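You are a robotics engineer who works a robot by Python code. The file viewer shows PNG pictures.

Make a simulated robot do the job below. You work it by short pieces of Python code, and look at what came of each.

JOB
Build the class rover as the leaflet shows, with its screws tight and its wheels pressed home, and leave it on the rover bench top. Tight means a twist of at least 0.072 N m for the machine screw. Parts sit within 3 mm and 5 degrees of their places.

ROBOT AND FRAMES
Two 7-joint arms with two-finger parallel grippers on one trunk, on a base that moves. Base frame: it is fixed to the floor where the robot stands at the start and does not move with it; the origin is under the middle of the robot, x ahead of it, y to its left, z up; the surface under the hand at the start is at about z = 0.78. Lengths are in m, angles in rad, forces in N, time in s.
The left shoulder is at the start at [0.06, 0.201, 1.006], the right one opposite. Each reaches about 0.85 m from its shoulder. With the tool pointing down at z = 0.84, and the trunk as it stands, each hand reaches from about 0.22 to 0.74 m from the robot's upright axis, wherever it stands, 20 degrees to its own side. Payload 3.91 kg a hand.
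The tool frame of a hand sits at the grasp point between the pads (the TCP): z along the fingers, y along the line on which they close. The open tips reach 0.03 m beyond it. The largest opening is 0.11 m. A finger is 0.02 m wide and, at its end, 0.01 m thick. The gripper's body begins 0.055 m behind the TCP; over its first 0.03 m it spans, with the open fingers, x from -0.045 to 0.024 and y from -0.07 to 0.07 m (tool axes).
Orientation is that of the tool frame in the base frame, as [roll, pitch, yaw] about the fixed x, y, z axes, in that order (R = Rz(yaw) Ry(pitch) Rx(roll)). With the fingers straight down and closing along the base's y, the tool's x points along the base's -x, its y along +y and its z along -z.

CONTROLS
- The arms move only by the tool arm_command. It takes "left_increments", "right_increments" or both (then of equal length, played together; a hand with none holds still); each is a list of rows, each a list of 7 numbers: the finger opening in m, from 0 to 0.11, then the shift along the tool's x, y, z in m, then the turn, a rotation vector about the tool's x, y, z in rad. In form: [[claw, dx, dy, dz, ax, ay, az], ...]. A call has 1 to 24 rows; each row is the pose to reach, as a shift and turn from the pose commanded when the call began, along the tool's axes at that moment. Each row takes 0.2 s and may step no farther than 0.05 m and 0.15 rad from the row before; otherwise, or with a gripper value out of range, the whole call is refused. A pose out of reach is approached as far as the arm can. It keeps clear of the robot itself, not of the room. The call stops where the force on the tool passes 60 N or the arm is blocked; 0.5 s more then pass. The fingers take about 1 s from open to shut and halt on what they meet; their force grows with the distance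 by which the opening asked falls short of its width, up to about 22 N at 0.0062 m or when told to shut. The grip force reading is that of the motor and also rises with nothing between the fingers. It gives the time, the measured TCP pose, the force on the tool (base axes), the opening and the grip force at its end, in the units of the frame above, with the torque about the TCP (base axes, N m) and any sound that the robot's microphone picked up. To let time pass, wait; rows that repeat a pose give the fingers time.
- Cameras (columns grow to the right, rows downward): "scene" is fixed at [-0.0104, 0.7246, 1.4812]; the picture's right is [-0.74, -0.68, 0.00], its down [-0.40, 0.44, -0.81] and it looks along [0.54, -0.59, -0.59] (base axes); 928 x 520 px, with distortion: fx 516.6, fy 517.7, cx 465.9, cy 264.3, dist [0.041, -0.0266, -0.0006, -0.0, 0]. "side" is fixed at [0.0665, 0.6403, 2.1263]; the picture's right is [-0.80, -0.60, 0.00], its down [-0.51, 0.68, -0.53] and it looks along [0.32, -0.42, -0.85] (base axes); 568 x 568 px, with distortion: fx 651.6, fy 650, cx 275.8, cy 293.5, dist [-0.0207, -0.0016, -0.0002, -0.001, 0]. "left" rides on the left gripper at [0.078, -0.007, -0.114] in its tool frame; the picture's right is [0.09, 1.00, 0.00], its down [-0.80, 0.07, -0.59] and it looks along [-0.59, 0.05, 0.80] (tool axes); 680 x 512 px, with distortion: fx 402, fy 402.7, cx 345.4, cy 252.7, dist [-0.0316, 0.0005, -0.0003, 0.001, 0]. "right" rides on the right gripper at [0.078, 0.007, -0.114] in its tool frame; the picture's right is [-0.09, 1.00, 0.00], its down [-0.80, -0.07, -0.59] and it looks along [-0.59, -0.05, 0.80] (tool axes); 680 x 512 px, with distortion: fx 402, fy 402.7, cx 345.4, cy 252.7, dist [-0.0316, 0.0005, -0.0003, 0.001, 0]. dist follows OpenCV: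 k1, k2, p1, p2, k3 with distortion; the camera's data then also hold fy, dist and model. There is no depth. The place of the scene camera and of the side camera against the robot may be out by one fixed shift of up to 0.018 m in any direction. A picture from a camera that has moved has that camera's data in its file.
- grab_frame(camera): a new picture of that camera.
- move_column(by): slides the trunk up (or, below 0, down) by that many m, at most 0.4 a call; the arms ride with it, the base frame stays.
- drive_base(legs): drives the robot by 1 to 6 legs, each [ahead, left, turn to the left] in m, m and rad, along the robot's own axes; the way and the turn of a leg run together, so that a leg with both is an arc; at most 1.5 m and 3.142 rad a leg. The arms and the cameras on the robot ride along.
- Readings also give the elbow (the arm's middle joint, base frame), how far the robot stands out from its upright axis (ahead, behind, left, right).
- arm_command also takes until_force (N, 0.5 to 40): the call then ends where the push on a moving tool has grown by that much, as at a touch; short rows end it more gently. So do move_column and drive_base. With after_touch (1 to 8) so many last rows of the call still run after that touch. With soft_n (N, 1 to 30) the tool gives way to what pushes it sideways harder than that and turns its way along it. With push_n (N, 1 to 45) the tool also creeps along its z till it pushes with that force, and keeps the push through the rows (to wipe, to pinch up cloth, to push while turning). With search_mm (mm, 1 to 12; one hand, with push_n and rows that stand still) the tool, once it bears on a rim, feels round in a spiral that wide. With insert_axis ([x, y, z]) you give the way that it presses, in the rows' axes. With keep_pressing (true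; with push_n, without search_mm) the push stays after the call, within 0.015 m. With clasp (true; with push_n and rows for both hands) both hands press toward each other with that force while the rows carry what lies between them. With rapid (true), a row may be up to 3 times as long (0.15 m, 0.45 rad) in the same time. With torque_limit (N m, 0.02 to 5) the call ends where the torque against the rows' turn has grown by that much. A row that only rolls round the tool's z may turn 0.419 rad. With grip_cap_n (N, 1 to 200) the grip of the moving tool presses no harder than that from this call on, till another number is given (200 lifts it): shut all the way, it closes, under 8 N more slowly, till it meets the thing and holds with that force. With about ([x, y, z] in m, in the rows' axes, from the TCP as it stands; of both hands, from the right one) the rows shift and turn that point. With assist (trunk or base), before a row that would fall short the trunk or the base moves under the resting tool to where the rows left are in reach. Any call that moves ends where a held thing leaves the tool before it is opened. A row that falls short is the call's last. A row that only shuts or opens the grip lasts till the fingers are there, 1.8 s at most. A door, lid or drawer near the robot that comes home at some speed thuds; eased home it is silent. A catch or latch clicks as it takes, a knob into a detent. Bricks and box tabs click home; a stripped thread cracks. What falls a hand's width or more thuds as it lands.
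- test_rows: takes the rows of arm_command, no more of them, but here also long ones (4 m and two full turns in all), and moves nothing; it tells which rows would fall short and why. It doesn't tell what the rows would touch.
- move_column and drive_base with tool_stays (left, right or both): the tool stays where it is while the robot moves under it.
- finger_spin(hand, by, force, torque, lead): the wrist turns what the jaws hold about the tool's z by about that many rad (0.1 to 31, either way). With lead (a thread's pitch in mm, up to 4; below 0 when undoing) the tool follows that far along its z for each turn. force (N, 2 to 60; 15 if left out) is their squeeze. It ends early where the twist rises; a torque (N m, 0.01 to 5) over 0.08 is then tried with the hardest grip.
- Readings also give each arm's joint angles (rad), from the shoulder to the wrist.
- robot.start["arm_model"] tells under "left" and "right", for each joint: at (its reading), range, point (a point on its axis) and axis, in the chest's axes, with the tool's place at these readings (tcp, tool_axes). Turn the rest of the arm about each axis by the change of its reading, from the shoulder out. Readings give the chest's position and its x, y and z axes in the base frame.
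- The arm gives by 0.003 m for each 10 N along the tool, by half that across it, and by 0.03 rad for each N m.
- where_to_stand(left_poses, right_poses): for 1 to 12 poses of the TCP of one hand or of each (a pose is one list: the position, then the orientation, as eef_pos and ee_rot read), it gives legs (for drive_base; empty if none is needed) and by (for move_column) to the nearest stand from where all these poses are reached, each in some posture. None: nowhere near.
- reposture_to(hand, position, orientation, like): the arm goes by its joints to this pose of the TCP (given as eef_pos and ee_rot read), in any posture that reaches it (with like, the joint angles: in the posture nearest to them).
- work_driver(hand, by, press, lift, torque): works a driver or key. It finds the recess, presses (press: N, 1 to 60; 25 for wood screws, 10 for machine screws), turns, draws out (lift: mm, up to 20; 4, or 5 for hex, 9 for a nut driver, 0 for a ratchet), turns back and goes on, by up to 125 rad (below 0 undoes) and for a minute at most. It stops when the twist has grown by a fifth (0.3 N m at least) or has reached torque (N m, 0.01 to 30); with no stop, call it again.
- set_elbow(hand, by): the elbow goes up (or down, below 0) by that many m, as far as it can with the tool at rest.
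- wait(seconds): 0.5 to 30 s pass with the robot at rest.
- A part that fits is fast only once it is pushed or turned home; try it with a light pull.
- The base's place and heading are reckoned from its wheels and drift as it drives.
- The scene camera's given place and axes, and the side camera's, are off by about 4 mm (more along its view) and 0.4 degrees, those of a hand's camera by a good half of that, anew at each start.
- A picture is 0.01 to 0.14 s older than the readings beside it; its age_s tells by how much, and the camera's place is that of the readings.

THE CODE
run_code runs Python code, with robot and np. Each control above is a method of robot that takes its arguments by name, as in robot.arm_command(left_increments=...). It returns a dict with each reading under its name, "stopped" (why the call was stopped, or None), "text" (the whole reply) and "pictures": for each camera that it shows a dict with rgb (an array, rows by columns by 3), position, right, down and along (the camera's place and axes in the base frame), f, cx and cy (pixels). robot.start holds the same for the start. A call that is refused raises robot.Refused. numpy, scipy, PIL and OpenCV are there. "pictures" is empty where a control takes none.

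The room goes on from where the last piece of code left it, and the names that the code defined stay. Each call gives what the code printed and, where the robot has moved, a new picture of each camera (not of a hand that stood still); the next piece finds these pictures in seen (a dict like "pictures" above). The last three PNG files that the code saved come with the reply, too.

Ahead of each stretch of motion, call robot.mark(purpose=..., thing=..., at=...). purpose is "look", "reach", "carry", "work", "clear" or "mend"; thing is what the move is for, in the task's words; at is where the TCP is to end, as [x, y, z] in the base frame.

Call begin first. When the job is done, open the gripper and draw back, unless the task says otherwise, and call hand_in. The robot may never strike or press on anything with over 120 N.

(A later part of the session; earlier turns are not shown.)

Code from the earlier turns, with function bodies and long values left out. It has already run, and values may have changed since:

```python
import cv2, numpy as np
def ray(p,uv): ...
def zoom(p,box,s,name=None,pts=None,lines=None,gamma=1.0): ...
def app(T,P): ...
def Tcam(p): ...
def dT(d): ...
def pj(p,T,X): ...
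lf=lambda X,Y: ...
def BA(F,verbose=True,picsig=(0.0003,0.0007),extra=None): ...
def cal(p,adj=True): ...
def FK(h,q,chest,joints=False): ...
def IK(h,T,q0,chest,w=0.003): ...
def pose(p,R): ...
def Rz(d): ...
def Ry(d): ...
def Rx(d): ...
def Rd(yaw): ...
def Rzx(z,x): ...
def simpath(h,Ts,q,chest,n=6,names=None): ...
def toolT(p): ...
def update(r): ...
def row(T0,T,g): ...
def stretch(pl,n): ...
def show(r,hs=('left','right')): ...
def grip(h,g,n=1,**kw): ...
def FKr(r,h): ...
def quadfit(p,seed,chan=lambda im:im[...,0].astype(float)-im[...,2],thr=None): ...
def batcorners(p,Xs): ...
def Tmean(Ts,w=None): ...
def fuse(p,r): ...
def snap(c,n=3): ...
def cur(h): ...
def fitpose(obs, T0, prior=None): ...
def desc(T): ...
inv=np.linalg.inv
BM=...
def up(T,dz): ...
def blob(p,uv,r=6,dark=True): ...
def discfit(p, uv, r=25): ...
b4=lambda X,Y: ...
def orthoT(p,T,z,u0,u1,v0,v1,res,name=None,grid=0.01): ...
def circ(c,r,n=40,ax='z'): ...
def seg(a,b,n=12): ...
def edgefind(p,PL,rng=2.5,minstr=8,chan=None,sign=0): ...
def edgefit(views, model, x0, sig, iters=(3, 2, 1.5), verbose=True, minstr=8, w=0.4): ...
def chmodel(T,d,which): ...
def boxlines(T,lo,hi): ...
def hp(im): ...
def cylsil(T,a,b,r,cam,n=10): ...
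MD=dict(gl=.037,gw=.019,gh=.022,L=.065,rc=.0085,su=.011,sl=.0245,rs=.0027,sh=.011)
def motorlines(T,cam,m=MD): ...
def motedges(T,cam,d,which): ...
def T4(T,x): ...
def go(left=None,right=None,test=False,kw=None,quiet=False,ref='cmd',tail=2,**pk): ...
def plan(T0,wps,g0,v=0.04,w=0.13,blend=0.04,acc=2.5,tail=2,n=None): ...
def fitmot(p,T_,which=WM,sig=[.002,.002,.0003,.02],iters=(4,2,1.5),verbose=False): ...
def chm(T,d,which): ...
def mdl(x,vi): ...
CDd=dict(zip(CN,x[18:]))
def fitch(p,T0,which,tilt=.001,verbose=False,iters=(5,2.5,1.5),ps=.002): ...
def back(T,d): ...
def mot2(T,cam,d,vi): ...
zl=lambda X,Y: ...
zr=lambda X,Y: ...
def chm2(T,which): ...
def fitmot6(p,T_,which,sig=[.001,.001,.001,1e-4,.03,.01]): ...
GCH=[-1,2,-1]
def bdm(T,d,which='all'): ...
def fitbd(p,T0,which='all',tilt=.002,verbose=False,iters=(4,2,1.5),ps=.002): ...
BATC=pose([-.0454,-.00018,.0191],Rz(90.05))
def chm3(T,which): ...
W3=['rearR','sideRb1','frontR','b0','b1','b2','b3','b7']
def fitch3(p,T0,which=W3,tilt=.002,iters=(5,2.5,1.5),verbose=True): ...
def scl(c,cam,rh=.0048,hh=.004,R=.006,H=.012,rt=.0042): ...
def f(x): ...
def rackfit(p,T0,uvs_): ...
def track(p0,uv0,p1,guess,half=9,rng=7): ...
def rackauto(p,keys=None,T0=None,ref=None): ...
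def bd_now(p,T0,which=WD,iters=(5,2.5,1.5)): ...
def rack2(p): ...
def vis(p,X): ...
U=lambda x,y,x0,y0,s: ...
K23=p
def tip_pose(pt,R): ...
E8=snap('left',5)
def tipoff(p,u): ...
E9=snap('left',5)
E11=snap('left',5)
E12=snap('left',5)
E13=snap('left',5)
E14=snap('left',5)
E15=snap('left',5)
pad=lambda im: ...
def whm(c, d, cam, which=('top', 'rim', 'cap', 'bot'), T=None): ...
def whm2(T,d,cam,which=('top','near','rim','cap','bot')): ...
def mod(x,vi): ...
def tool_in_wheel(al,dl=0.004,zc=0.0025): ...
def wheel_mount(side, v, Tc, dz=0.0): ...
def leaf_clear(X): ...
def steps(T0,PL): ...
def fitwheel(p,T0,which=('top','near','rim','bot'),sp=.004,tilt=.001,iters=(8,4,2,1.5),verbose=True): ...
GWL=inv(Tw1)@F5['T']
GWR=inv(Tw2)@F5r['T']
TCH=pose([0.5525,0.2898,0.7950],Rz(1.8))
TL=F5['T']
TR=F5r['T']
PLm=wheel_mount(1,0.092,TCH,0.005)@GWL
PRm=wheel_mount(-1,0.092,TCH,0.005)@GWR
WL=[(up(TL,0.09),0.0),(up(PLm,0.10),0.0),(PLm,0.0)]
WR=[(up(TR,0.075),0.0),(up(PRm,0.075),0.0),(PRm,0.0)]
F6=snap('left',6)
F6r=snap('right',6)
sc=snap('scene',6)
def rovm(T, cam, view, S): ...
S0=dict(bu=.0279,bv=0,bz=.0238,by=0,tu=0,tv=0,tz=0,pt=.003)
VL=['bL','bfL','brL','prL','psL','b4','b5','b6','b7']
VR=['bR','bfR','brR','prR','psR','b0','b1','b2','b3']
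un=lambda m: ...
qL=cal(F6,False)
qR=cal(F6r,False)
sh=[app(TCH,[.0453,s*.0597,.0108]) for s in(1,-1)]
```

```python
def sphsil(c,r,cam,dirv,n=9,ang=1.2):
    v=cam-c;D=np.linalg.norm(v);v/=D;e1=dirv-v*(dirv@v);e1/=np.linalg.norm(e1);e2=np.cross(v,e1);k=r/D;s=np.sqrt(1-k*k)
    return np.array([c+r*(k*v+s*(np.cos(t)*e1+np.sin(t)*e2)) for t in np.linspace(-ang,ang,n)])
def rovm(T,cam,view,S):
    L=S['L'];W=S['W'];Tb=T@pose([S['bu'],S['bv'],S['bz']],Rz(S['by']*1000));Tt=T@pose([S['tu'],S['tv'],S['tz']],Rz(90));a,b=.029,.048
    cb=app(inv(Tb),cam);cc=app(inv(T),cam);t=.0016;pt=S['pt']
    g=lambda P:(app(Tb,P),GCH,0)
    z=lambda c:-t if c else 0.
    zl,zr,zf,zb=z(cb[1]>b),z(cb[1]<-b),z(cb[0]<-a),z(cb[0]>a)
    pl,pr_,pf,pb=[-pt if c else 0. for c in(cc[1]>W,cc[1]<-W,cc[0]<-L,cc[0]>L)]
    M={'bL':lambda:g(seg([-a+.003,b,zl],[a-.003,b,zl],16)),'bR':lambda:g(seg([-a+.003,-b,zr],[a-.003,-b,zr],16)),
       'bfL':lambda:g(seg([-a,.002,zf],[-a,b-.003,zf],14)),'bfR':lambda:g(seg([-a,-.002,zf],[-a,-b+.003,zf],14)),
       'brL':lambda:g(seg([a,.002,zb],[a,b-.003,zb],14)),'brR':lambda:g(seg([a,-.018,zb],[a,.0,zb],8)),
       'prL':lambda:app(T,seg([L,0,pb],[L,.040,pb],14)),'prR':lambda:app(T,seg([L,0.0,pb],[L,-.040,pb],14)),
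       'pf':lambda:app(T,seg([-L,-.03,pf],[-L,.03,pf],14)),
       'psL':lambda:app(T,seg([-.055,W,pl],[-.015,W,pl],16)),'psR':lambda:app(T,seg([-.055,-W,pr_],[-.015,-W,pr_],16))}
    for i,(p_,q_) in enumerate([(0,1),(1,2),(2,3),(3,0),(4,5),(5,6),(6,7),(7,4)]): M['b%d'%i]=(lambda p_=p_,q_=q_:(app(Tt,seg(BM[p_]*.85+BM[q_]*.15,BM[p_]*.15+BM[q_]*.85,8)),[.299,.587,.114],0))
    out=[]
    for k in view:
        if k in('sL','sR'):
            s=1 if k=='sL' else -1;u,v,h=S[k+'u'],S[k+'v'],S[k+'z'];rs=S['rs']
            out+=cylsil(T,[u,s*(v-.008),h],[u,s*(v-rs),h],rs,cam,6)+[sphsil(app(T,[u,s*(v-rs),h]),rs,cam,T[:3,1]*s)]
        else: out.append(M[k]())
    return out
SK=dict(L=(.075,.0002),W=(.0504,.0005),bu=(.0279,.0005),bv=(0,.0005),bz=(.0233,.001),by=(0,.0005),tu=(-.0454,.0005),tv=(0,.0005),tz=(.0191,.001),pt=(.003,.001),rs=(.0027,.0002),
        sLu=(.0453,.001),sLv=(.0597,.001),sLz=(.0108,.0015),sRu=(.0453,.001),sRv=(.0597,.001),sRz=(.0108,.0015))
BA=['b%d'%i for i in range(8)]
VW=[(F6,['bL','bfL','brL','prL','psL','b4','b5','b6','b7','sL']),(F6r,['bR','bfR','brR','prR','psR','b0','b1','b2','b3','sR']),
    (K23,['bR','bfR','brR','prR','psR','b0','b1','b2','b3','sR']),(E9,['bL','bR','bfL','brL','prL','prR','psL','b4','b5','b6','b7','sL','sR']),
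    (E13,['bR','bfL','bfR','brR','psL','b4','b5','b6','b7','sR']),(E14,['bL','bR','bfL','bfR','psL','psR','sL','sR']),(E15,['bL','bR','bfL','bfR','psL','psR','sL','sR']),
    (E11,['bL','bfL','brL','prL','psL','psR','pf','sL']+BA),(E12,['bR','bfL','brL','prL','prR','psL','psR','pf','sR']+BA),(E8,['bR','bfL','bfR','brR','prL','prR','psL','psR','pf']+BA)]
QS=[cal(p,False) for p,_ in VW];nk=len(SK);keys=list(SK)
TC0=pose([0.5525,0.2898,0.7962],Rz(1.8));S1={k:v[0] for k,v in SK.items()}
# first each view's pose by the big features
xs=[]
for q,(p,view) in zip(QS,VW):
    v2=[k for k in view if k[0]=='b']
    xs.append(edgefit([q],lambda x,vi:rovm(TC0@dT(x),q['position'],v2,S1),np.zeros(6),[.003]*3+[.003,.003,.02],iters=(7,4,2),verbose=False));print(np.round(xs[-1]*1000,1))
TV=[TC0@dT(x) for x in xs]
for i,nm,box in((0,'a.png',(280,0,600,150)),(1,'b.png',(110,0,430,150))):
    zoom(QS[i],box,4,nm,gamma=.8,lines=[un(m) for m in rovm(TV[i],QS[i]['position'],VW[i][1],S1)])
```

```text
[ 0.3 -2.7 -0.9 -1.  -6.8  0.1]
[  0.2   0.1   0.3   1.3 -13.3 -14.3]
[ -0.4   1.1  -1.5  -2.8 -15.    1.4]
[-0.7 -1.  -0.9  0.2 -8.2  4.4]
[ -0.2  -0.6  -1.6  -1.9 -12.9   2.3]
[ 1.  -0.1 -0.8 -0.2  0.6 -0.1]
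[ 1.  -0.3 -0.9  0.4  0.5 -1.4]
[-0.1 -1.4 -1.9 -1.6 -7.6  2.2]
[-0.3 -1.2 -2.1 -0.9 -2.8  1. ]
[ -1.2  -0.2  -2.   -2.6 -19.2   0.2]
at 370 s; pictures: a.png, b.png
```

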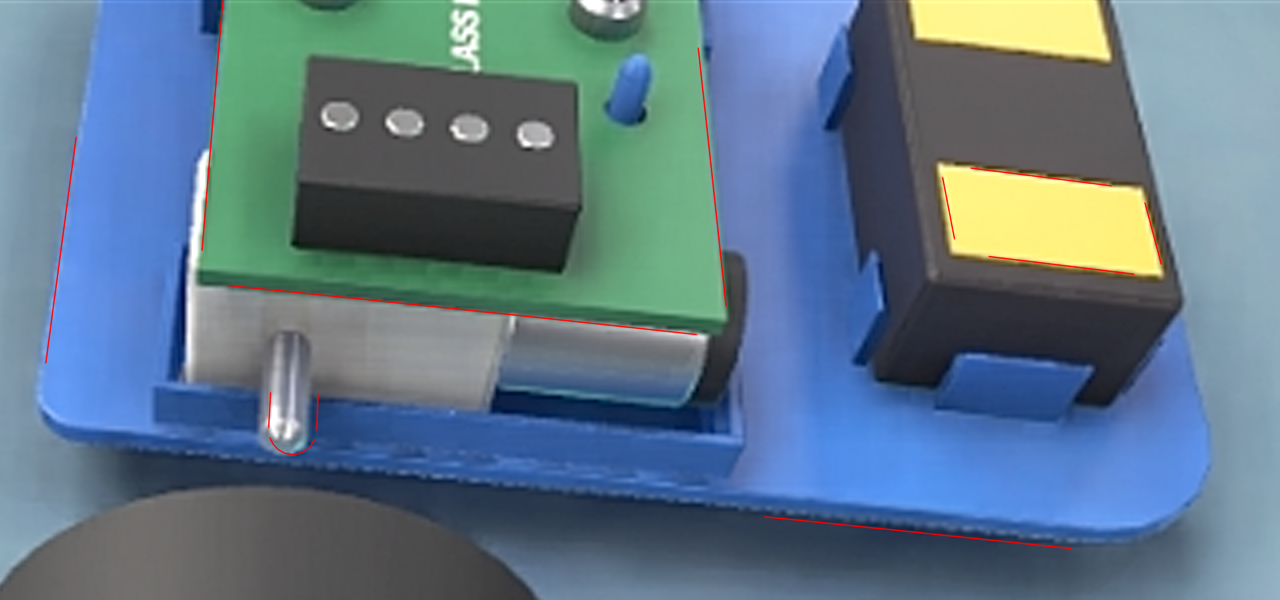

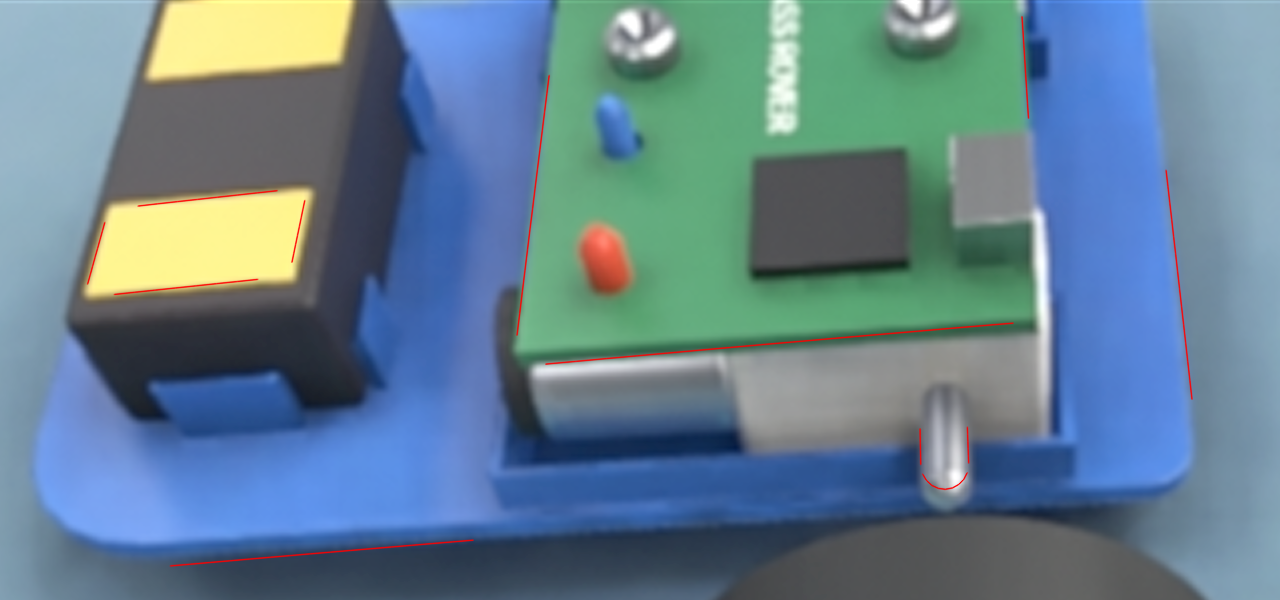

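```python
SK.update(bz=(.0245,.002),tz=(.0185,.002),W=(.05,.0005),pt=(.002,.001),sLu=(.046,.001),sRv=(.061,.001),sLv=(.061,.001),bv=(0,.001),tv=(0,.001))
keys=list(SK);s0=np.array([SK[k][0] for k in keys]);ss=np.array([SK[k][1] for k in keys])
TC0=pose([0.5525,0.2893,0.7952],Rz(1.8))
def modJ(x,vi):
    S=dict(zip(keys,x[:nk]));return rovm(TC0@dT(x[nk+6*vi:nk+6*vi+6]),QS[vi]['position'],VW[vi][1],S)
def jointfit(x,x0,sig,iters=(3.5,2.5,1.5,1.2),w=0.4):
    unp=lambda m:m if isinstance(m,tuple) else (m,None,0)
    nv=len(QS)
    for rng in iters:
        obs=[]
        for vi,q in enumerate(QS):
            ob=[]
            for li,m in enumerate(modJ(x,vi)):
                PLn,ch_,sg=unp(m);e=edgefind(q,PLn,rng,8,ch_,sg)
                if e: ob.append((li,np.array([a for a,_,_ in e]),np.array([b for _,b,_ in e]),np.array([c for _,_,c in e])))
            obs.append(ob)
        TCs=[Tcam(q) for q in QS]
        def rv(x,vi):
            M=modJ(x,vi);return [((pj(QS[vi],TCs[vi],unp(M[li])[0][ix])-uv)*nn).sum(1) for li,ix,uv,nn in obs[vi]]
        for it in range(3):
            Hh=np.diag(1/sig**2);g=(x-x0)/sig**2
            for vi in range(nv):
                e=np.concatenate(rv(x,vi))/w;idx=np.r_[np.arange(nk),nk+6*vi+np.arange(6)];J=[]
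                for j in idx:
                    y=x.copy();y[j]+=1e-6;J.append((np.concatenate(rv(y,vi))/w-e)/1e-6)
                J=np.array(J).T;wt=1/np.sqrt(1+e*e)
                Hh[np.ix_(idx,idx)]+=J.T@(J*wt[:,None]);g[idx]+=J.T@(wt*e)
            x=x-np.linalg.solve(Hh,g)
    for vi in range(nv): print(vi,[(round(float(e.mean()),1)) for e in rv(x,vi)])
    return x,np.sqrt(np.diag(np.linalg.inv(Hh)))
x0=np.r_[s0,np.zeros(6*len(QS))];sig=np.r_[ss,np.tile([.002,.002,.0012,.0015,.0015,.01],len(QS))]
xi=x0.copy();xi[nk+1]=-0.002
xJ,sdJ=jointfit(xi,x0,sig)
print({k:(round(v*1000,2),round(s*1000,2)) for k,v,s in zip(keys,xJ,sdJ)});print(np.round(xJ[nk:].reshape(-1,6)*1000,1))
for i,nm,box in((0,'a.png',(280,0,600,150)),(1,'b.png',(110,0,430,150)),(2,'c.png',(180,0,570,200))):
    zoom(QS[i],box,4,nm,gamma=.8,lines=[un(m) for m in modJ(xJ,i)])
```

```text
0 [0.1, -0.0, -0.1, -0.1, -0.1, -0.1, 0.1, -0.3, -0.2, 0.2, 1.1, 0.6]
1 [0.1, 0.1, 0.0, 0.1, -0.1, -0.3, -0.3, -0.5, -0.3, 0.0, -0.2, -0.0]
2 [-0.0, -0.0, 0.2, 0.2, 0.1, -0.1, 0.1, -0.1, 0.1, -0.1, 0.2]
3 [0.2, -0.1, -0.1, 0.3, 0.1, -0.3, -0.1, -0.2, -0.1, -0.2, 0.1, -0.3, -0.2, -0.1, 0.0, 0.3, -0.2]
4 [-0.1, -0.0, -0.0, 0.1, -0.0, -0.1, 0.0, -0.2, 0.0, -0.0, 0.2, 0.2]
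5 [0.0, -0.1, -0.2, -0.1, -0.1, -0.0, 0.0, 0.2, -0.1, -0.1, 0.1, 0.1]
6 [-0.0, -0.1, -0.1, -0.0, 0.0, 0.1, 0.1, 0.3, -0.1, -0.1, 0.2, -0.1]
7 [0.0, 0.0, 0.0, 0.1, 0.1, 0.1, -0.0, -0.1, -0.1, -0.1, -0.3, -0.0, 0.3, -0.1, 0.0, -0.1, -0.0]
8 [-0.2, 0.1, 0.0, 0.0, -0.1, 0.1, 0.2, 0.0, 0.1, 0.1, -0.0, -0.3, -0.2, 0.1, 0.1, -0.1, 0.1, -0.1, -0.1]
9 [0.0, 0.1, 0.1, -0.0, -0.1, -0.2, -0.1, -0.1, -0.0, -0.1, -0.1, -0.1, 0.0, -0.1, 0.2, -0.1, -0.4]
{'L': (np.float64(75.06), np.float64(0.06)), 'W': (np.float64(49.87), np.float64(0.03)), 'bu': (np.float64(27.53), np.float64(0.05)), 'bv': (np.float64(0.75), np.float64(0.05)), 'bz': (np.float64(24.19), np.float64(0.16)), 'by': (np.float64(0.23), np.float64(0.05)), 'tu': (np.float64(-45.17), np.float64(0.06)), 'tv': (np.float64(0.13), np.float64(0.03)), 'tz': (np.float64(19.23), np.float64(0.16)), 'pt': (np.float64(2.06), np.float64(0.2)), 'rs': (np.float64(1.72), np.float64(0.02)), 'sLu': (np.float64(45.29), np.float64(0.08)), 'sLv': (np.float64(59.5), np.float64(0.1)), 'sLz': (np.float64(10.57), np.float64(0.21)), 'sRu': (np.float64(45.58), np.float64(0.07)), 'sRv': (np.float64(59.1), np.float64(0.08)), 'sRz': (np.float64(11.49), np.float64(0.19))}
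[[  0.4  -1.9   0.1  -0.5   3.2 -10. ]
 [  0.2  -0.    0.7   1.2   3.8 -16.5]
 [ -0.4   1.   -0.7  -0.7   2.9  -2.6]
 [ -0.6  -1.    0.1   1.4   0.7  -2.2]
 [  0.1  -0.4   0.1  -0.3   0.3  -3.9]
 [  1.4  -0.1  -0.5   0.2  -0.4  -6.5]
 [  1.4  -0.4  -0.7   0.6  -0.1  -7.4]
 [  0.1  -1.2  -0.3  -0.5  -0.3  -6.3]
 [ -0.1  -0.8  -0.2  -0.6   0.7  -3.8]
 [ -1.1  -0.2  -0.4   1.   -0.6  -3.7]]
at 370 s; pictures: a.png, b.png, c.png
```

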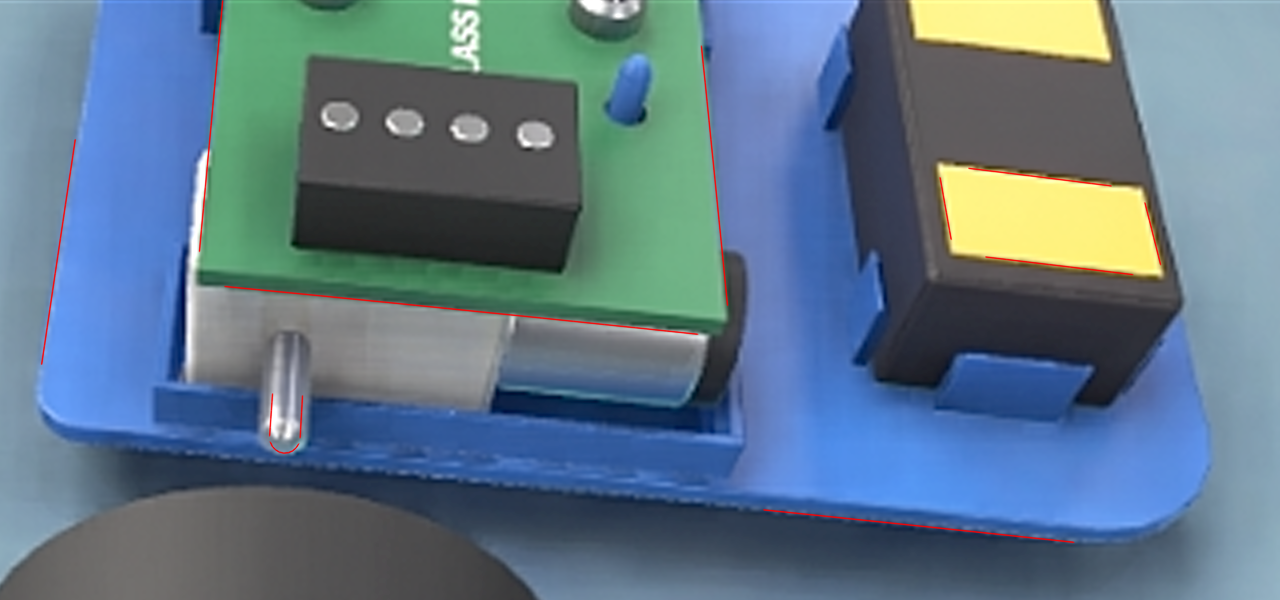

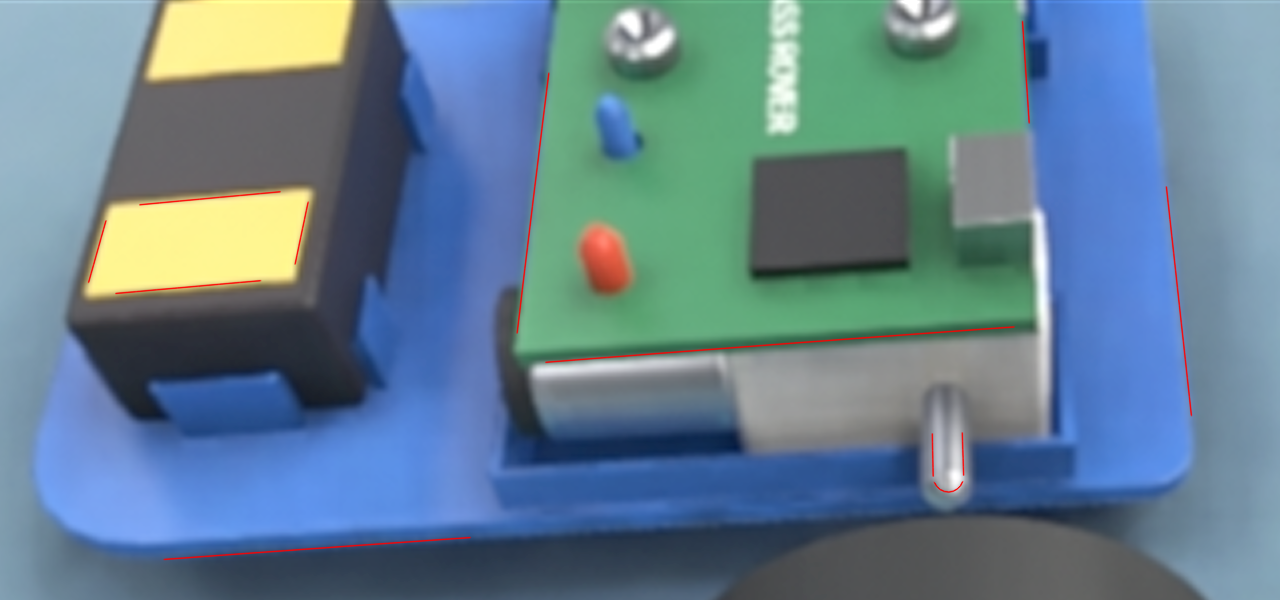

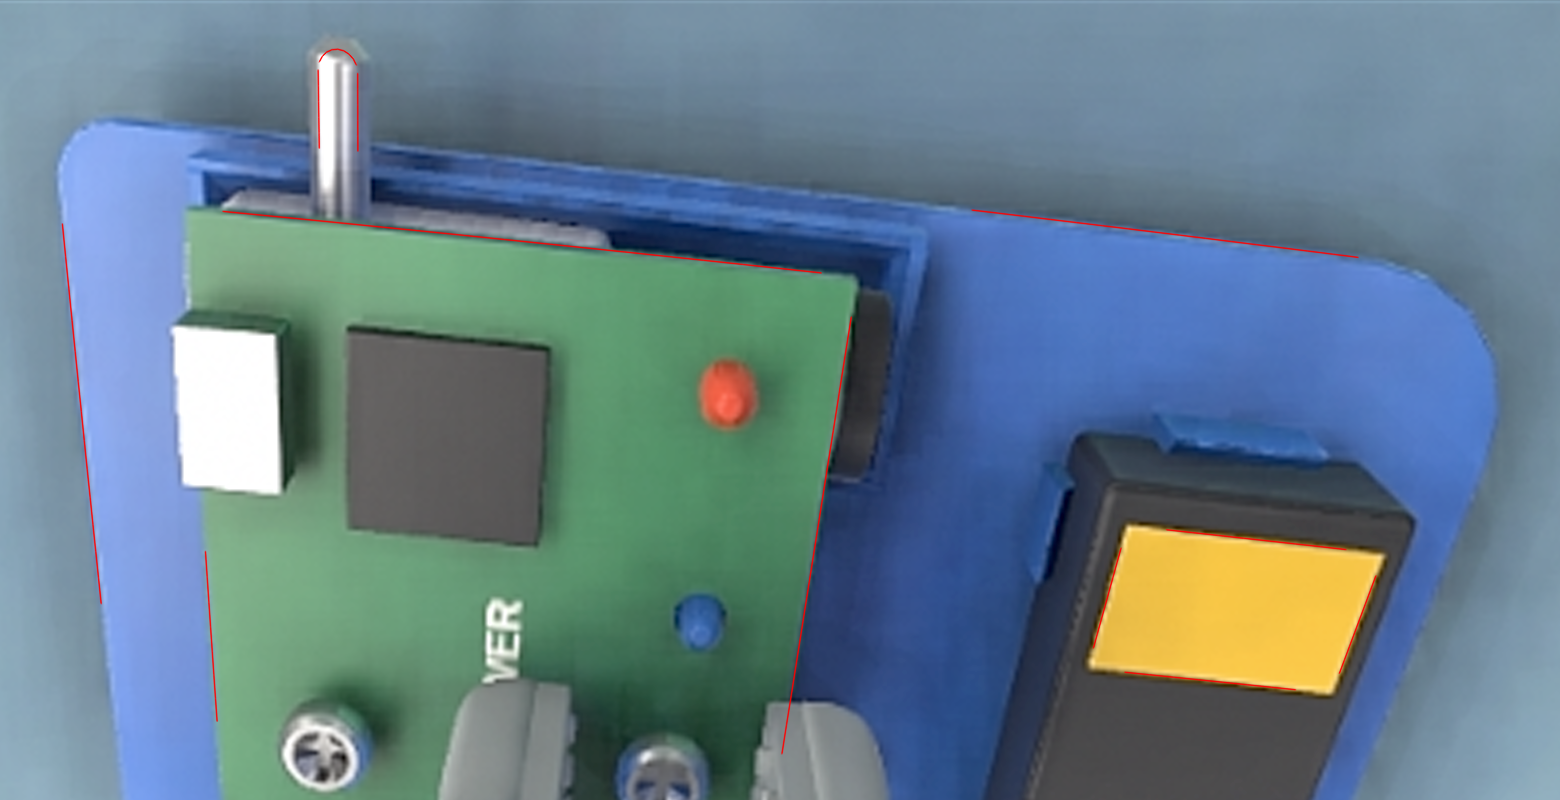

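```python
TVs=[TC0@dT(xJ[nk+6*i:nk+6*i+6]) for i in range(len(QS))]
def rayc(i,uv):
    Ti=inv(TVs[i]);return app(Ti,QS[i]['position']),Ti[:3,:3]@ray(QS[i],uv)[0]
def hit(i,uv,ax,val):
    o,d=rayc(i,uv);return o+d*(val-o[ax])/d[ax]
print('root top L',hit(0,U(290,331,280,0,4),1,.0456)*1000,'R',hit(1,U(945,383,110,0,4),1,-.0456)*1000)
for z in(.010,.011,.012):
    print(z,'mid L',hit(0,U(284.5,425,280,0,4),2,z)*1000,'R',hit(1,U(946.5,470,110,0,4),2,z)*1000,'K',hit(2,U(338,70,180,0,4),2,z)*1000)
    print('   tip outline L',hit(0,U(284,455,280,0,4),2,z-.002)*1000,'R',hit(1,U(946,508,110,0,4),2,z-.002)*1000,'K',hit(2,U(337,37,180,0,4),2,z+.001)*1000)
def wheelpose(p,G):
    return fitwheel(p,p['T']@inv(G),which=('top','rim','bot'),sp=.002,tilt=.01,iters=(3,2,1.5))
TwL=wheelpose(F6,GWL);TwR=wheelpose(F6r,GWR)
print('in hand',desc(inv(TwL)@F6['T']),desc(GWL));print('in hand',desc(inv(TwR)@F6r['T']),desc(GWR))
for nm,Tw,Tv,p,G in(('L',TwL,TVs[0],F6,GWL),('R',TwR,TVs[1],F6r,GWR)):
    for Tq in (Tw,p['T']@inv(G)):
        D=inv(Tv)@Tq;print(nm,np.round(D[:3,3]*1000,2),np.round(D[:3,2],4),'world',np.round(Tq[:3,3]*1000,1))
```

```text
root top L [45.5635 45.6    14.2223] R [ 45.613  -45.6     13.5244]
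0.01 mid L [45.3311 55.539  10.    ] R [ 45.3601 -55.2216  10.    ] K [ 45.7754 -57.2857  10.    ]
   tip outline L [45.0844 58.0766  8.    ] R [ 45.0944 -58.9754   8.    ] K [ 45.673  -59.9694  11.    ]
0.011 mid L [45.3771 56.4927 11.    ] R [ 45.4096 -56.1255  11.    ] K [ 45.6076 -57.4082  11.    ]
   tip outline L [45.1315 58.9989  9.    ] R [ 45.1451 -59.841    9.    ] K [ 45.5048 -60.0762  12.    ]
0.012 mid L [45.4231 57.4464 12.    ] R [ 45.4591 -57.0293  12.    ] K [ 45.4398 -57.5307  12.    ]
   tip outline L [45.1786 59.9213 10.    ] R [ 45.1958 -60.7065  10.    ] K [ 45.3366 -60.1829  13.    ]
res [(0, 0, 30, 0.22, 0.5), (0, 1, 40, -0.64, 0.33), (0, 2, 20, 0.25, 0.27)]
sd [0.23 0.05 0.13 2.67 3.75]
res [(0, 0, 30, 0.14, 0.49), (0, 1, 40, -0.47, 0.43), (0, 2, 19, 0.23, 0.29)]
sd [0.24 0.05 0.14 2.46 3.64]
in hand [-10.32   0.05  33.5 ] [-179.88   30.63 -179.75] [-10.34  -0.03  33.75] [-179.98   30.11 -179.8 ]
in hand [-10.23   0.05  32.86] [179.93  30.55 179.84] [-10.44   0.04  33.31] [179.88  29.86 179.82]
L [45.55 95.93 16.42] [-0.0056  0.9999 -0.009 ] world [596.5 384.3 811.5]
L [45.52 95.78 16.09] [-0.0072  1.     -0.    ] world [596.5 384.2 811.2]
R [ 45.47 -90.99  14.88] [ 0.0229 -0.9997 -0.0066] world [599.6 199.  810.5]
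R [ 45.44 -90.67  14.27] [ 0.0237 -0.9997  0.0056] world [599.6 199.3 809.9]
at 370 s; pictures: none, as the robot has not moved
```

```python
GWL2=Tmean([GWL,inv(TwL)@F6['T']]);GWR2=Tmean([GWR,inv(TwR)@F6r['T']])
SH={1:(.04535,.0112),-1:(.0455,.0110)}
def wtarget(side,Tv,v,dz,yawfix=0):
    u,z=SH[side];c=app(Tv,[u,side*v,z+dz]);yaw=np.degrees(np.arctan2(Tv[1,0],Tv[0,0]))+yawfix
    return pose(c,Rz(yaw)@Rzx([0,side,0],[0,0,-1]))
TtL=wtarget(1,TVs[0],0.0640,0.0009,0.1)@GWL2;TtR=wtarget(-1,TVs[1],0.0640,0.0009,0.3)@GWR2
print(desc(F6['T']),desc(TtL));print(desc(F6r['T']),desc(TtR))
robot.mark(purpose='carry',thing='the two wheels to the motor shafts',at=TtL[:3,3].tolist())
def rel(p,Tt,h): return cur(h)@inv(p['T'])@Tt
r=go(left=[(rel(F6,TtL,'left'),0.0)],right=[(rel(F6r,TtR,'right'),0.0)],v=0.008)
F7=snap('left',6);F7r=snap('right',6)
```

```text
[595.58 417.92 821.55] [179.61 -59.92 -88.01] [596.22 386.02 817.58] [179.63 -59.63 -88.29]
[600.86 166.04 820.51] [-179.97  -59.9    92.08] [599.91 192.87 817.93] [-179.76  -59.79   90.86]
t 372.0 stopped: None
  left [0.5949, 0.3853, 0.8187] [3.135, -1.046, -1.545] F [0.6, 0.4, 0.9] M [0.06, -0.02, -0.04] w 0.0569 21.4 q [0.57, 0.91, -0.38, 1.27, 0.72, 1.62, 0.5]
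  right [0.6008, 0.1915, 0.8178] [-3.14, -1.043, 1.585] F [1.1, -1.5, 2.3] M [0.02, 0.01, 0.01] w 0.0572 21.7 q [0.02, 1.28, 0.62, 1.63, 0.45, 0.21, 1.26]
   > left joints allow a turn about the tool's z of: [4.538, -2.618]
   > right joints allow a turn about the tool's z of: [2.269, -5.585]
  err mm [-1.26 -1.02  1.02] deg [-0.27  0.01 -0.2 ] fk [-1.98 -0.42  0.32]
  err mm [ 0.99 -1.4  -0.77] deg [-0.01 -0.08 -0.18] fk [-1.28 -1.45 -0.4 ]
at 372 s; pictures: scene, right, left, side
```

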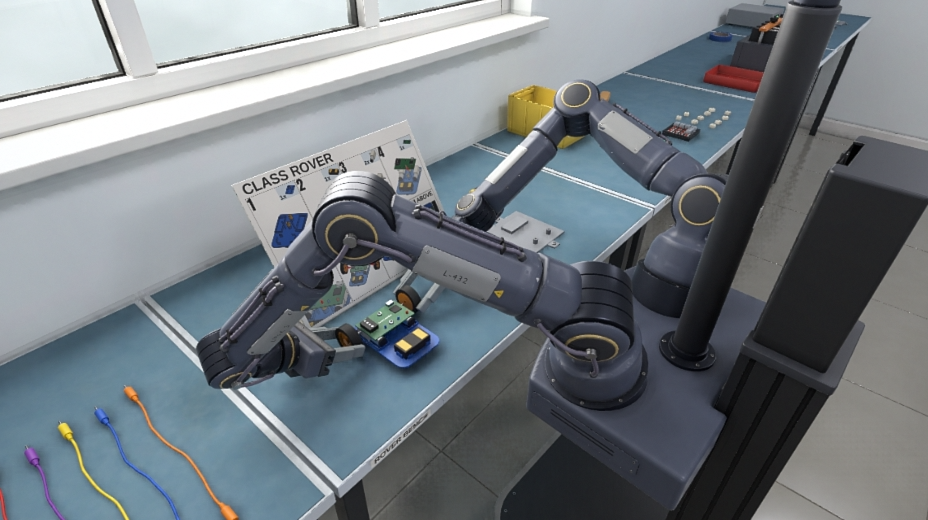

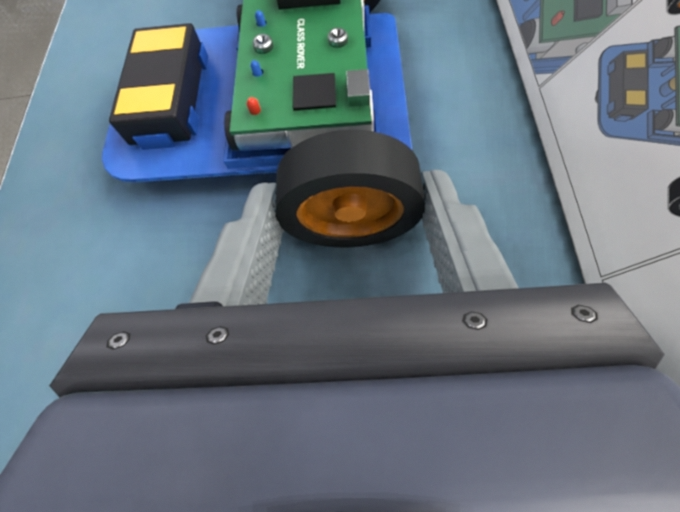

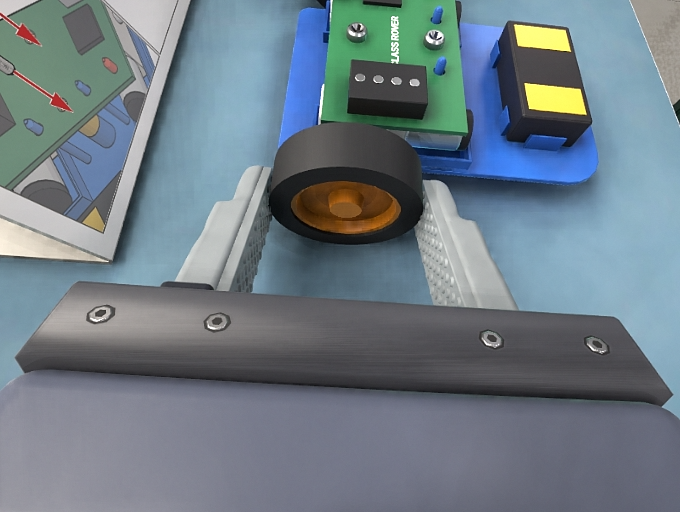

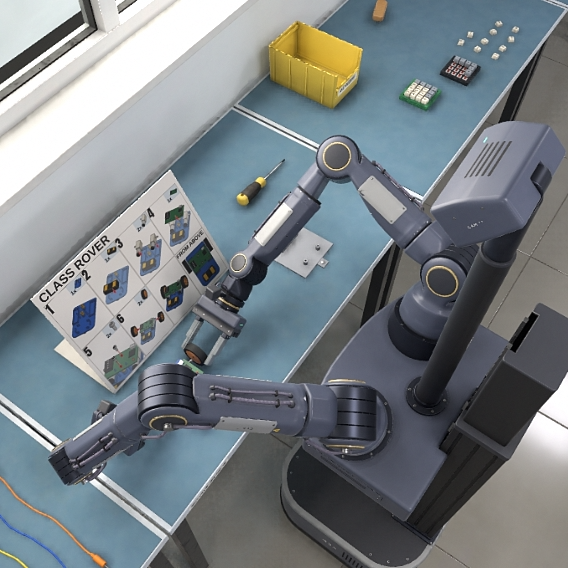

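```python
SF=dict(zip(keys,xJ[:nk]))
VL2=['bfL','bfR','brL','brR','prL','prR','psL']+BA;VR2=['bfL','bfR','brL','brR','prR','prL','psR']+BA
def fitrov(p,T0,view,tilt=.003,iters=(5,3,1.5,1.2),verbose=False,sp=.002):
    q=cal(p,False)
    x=edgefit([q],lambda x,vi:rovm(T0@dT(x),q['position'],view,SF),np.zeros(6),[sp]*3+[tilt,tilt,.015],iters=iters,verbose=verbose)
    return T0@dT(x)
def state(pl,pr_,T0l,T0r,tilt=.003,verbose=False):
    out=[]
    for nm,p,T0,view,G,side in(('L',pl,T0l,VL2,GWL2,1),('R',pr_,T0r,VR2,GWR2,-1)):
        Tv=fitrov(p,T0,view,tilt,verbose=verbose)
        Tw=fitwheel(p,p['T']@inv(G),which=('top','rim','bot'),sp=.002,tilt=.004,iters=(4,2,1.5),verbose=False)
        D=inv(Tv)@Tw;u,z=SH[side]
        print(nm,'rover',desc(Tv),'| wheel du,v,dz',np.round((D[:3,3]-[u,0,z])*1000,2),'axis',np.round(D[:3,2],3),'world z',round(Tw[2,3]*1000,1),'slip',np.round((G@inv(p['T'])@Tw)[:3,3]*1000,2))
        out+=[Tv,Tw]
    return out
TvL,TwL,TvR,TwR=state(F7,F7r,TVs[0],TVs[1],verbose=True)
for p,Tv,view,nm,box in((F7,TvL,VL2,'a.png',(260,0,610,200)),(F7r,TvR,VR2,'b.png',(90,0,440,200))):
    q=cal(p,False);zoom(q,box,4,nm,gamma=.8,lines=[un(m) for m in rovm(Tv,q['position'],view,SF)])
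```

```text
res [(0, 0, 14, -0.04, 0.14), (0, 1, 9, 0.09, 0.15), (0, 2, 14, -0.14, 0.12), (0, 3, 8, 0.01, 0.08), (0, 4, 14, 0.12, 0.11), (0, 5, 14, 0.06, 0.29), (0, 6, 16, -0.1, 0.28), (0, 7, 8, -0.28, 0.07), (0, 8, 8, -0.02, 0.23), (0, 9, 8, -0.18, 0.07), (0, 10, 8, 0.1, 0.2), (0, 11, 8, -0.03, 0.07), (0, 12, 8, 0.07, 0.22), (0, 13, 8, -0.48, 0.13), (0, 14, 8, -0.17, 0.15)]
sd [0.03 0.09 0.06 1.41 0.98 0.99]
L rover [552.23 286.81 796.29] [-0.03  0.3   0.68] | wheel du,v,dz [-1.23 64.16  1.49] axis [-0.008  1.    -0.01 ] world z 808.7 slip [-0.29 -0.03  0.17]
res [(0, 0, 9, -0.4, 0.23), (0, 1, 14, 0.03, 0.16), (0, 2, 7, -0.17, 0.18), (0, 3, 8, 0.04, 0.18), (0, 4, 14, -0.06, 0.13), (0, 5, 14, 0.06, 0.14), (0, 6, 16, -0.14, 0.27), (0, 7, 8, -0.27, 0.06), (0, 8, 8, -0.3, 0.12), (0, 9, 8, -0.57, 0.05), (0, 10, 8, -0.28, 0.24), (0, 11, 8, -0.22, 0.07), (0, 12, 8, -0.02, 0.26), (0, 13, 8, -0.54, 0.12), (0, 14, 8, -0.45, 0.19)]
sd [0.03 0.11 0.06 1.74 1.12 1.15]
R rover [553.8  289.45 795.08] [-0.05  0.13  0.62] | wheel du,v,dz [  0.28 -65.58   1.  ] axis [ 0.006 -1.    -0.005] world z 807.0 slip [-0.22 -0.    0.16]
at 372 s; pictures: a.png, b.png
```

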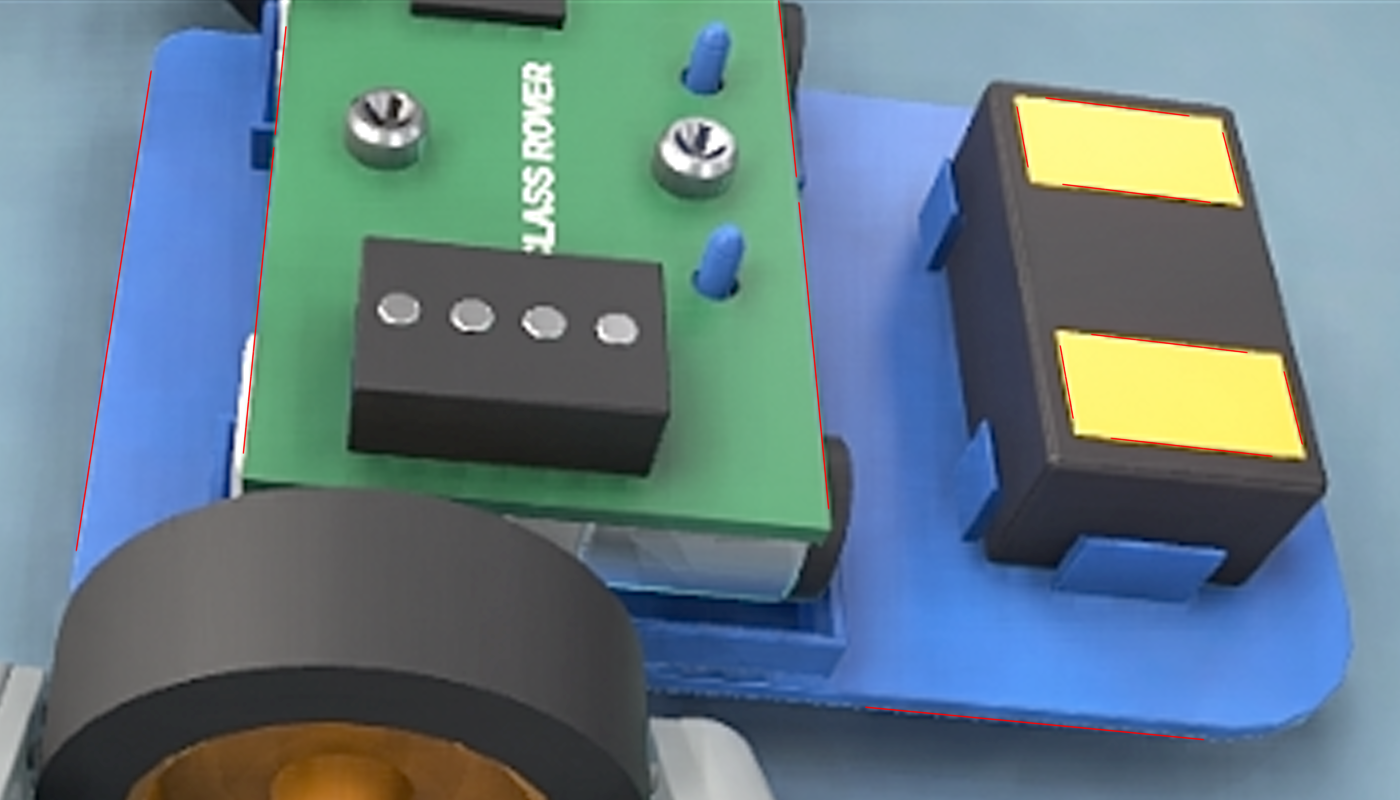

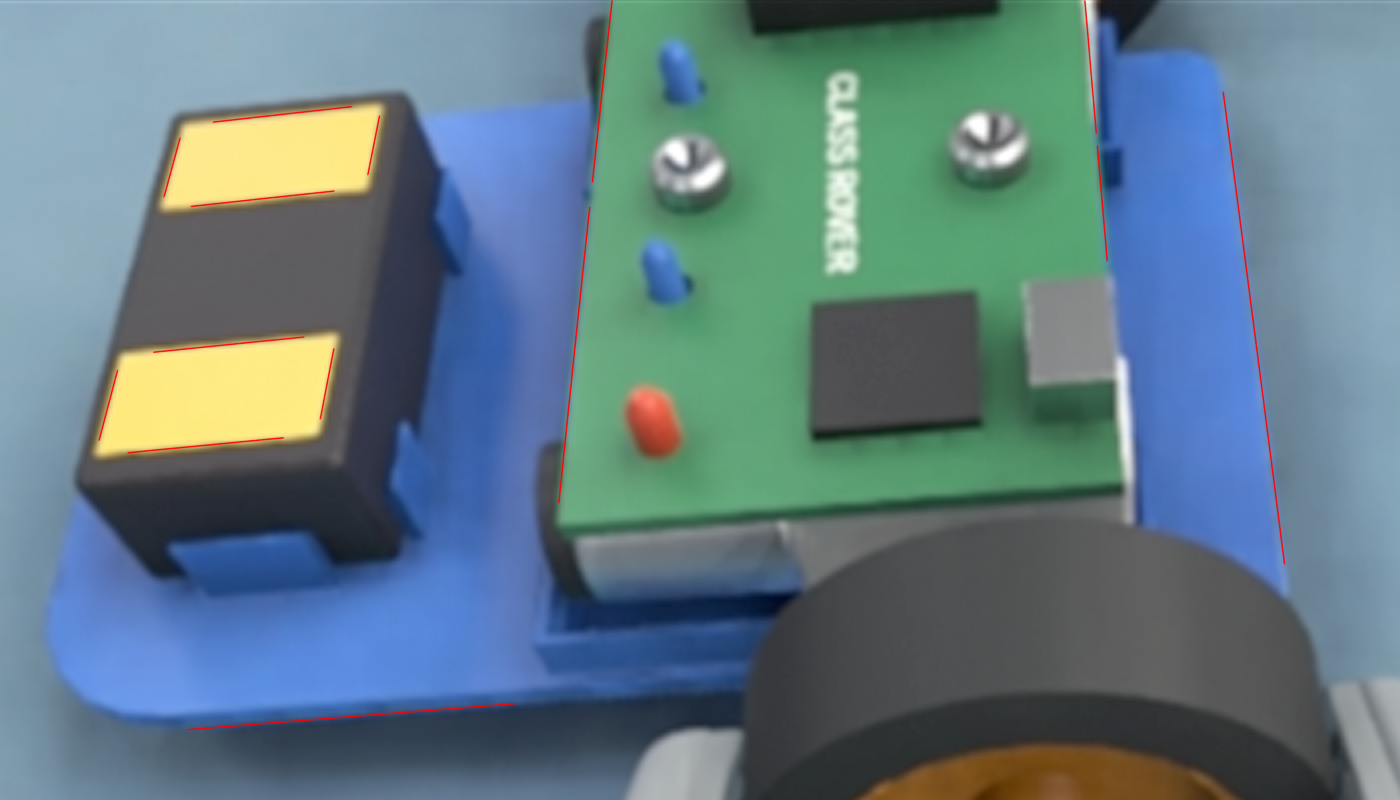

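```python
r=update(robot.wait(seconds=0.6));show(r)
```

```text
t 372.6 stopped: None
  left [0.5948, 0.3852, 0.8187] [3.135, -1.046, -1.543] F [-0.3, -0.4, -0.1] M [-0.02, 0.01, 0.0] w 0.0569 22.0 q [0.57, 0.91, -0.38, 1.27, 0.72, 1.62, 0.5]
  right [0.6007, 0.1917, 0.8178] [-3.14, -1.043, 1.585] F [1.4, -0.9, 1.7] M [0.06, -0.03, -0.05] w 0.0572 22.0 q [0.02, 1.28, 0.62, 1.63, 0.45, 0.21, 1.26]
at 373 s; pictures: scene, side
```

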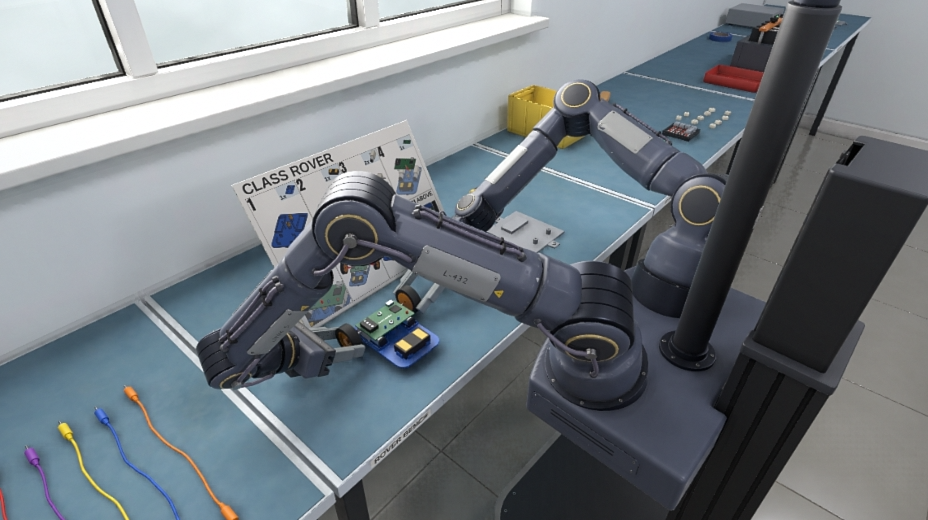

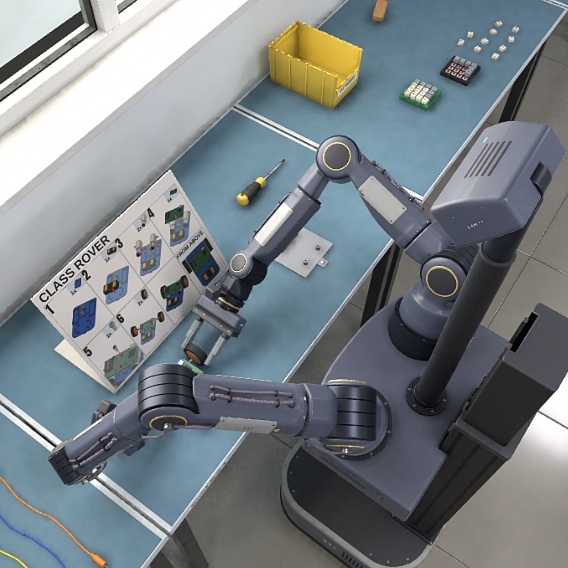

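```python
uL=TvL[:3,0];vL=Rz(0.9)[:,1]
def sh(T,du=0,dv=0,dz=0): T=T.copy();T[:3,3]+=Rz(0.9)@np.array([du,dv,dz]);return T
TL=cur('left');TR=cur('right')
WL=[(sh(TL,.0012,-.0022,-.0004),0.0),(sh(TL,.0012,-.0092,-.0004),0.0)]
WR=[(sh(TR,0,.0036,.0002),0.0),(sh(TR,0,.0106,.0002),0.0)]
robot.mark(purpose='work',thing='the two wheels onto the motor shafts',at=WL[-1][0][:3,3].tolist())
fr=lambda W,T0:[row(T0,pose(T0[:3,3]+(W[0][0][:3,3]-T0[:3,3])*k,T0[:3,:3]),0) for k in(.3,.7,1)]+[row(T0,pose(W[0][0][:3,3]+(W[1][0][:3,3]-W[0][0][:3,3])*k,T0[:3,:3]),0) for k in np.linspace(0,1,9)[1:]]
r=update(robot.arm_command(left_increments=fr(WL,TL),right_increments=fr(WR,TR),until_force=8));show(r)
F8=snap('left',5);F8r=snap('right',5)
TvL,TwL,TvR,TwR=state(F8,F8r,TvL,TvR,tilt=.006)
```

```text
t 375.3 stopped: None
  left [0.5974, 0.3779, 0.8176] [3.138, -1.044, -1.543] F [-0.7, 3.2, 3.5] M [0.03, 0.02, -0.03] w 0.0569 22.0 q [0.55, 0.9, -0.37, 1.29, 0.73, 1.6, 0.5]
  right [0.6004, 0.2027, 0.8182] [-3.138, -1.041, 1.585] F [-0.3, -2.6, 1.5] M [0.02, 0.04, 0.02] w 0.0572 21.5 q [-0.01, 1.29, 0.62, 1.61, 0.46, 0.21, 1.27]
   > left joints allow a turn about the tool's z of: [4.712, -2.618]
   > right joints allow a turn about the tool's z of: [2.269, -5.585]
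L rover [553.1  285.85 795.77] [-0.72 -0.17  0.49] | wheel du,v,dz [-0.31 58.25  1.12] axis [-0.014  1.     0.007] world z 807.5 slip [-0.17 -0.    0.09]
R rover [553.57 288.22 796.72] [-0.65 -0.4   0.37] | wheel du,v,dz [  0.03 -53.08  -0.41] axis [ 0.013 -1.    -0.016] world z 808.2 slip [-0.27 -0.02  0.19]
at 375 s; pictures: scene, right, left, side
```

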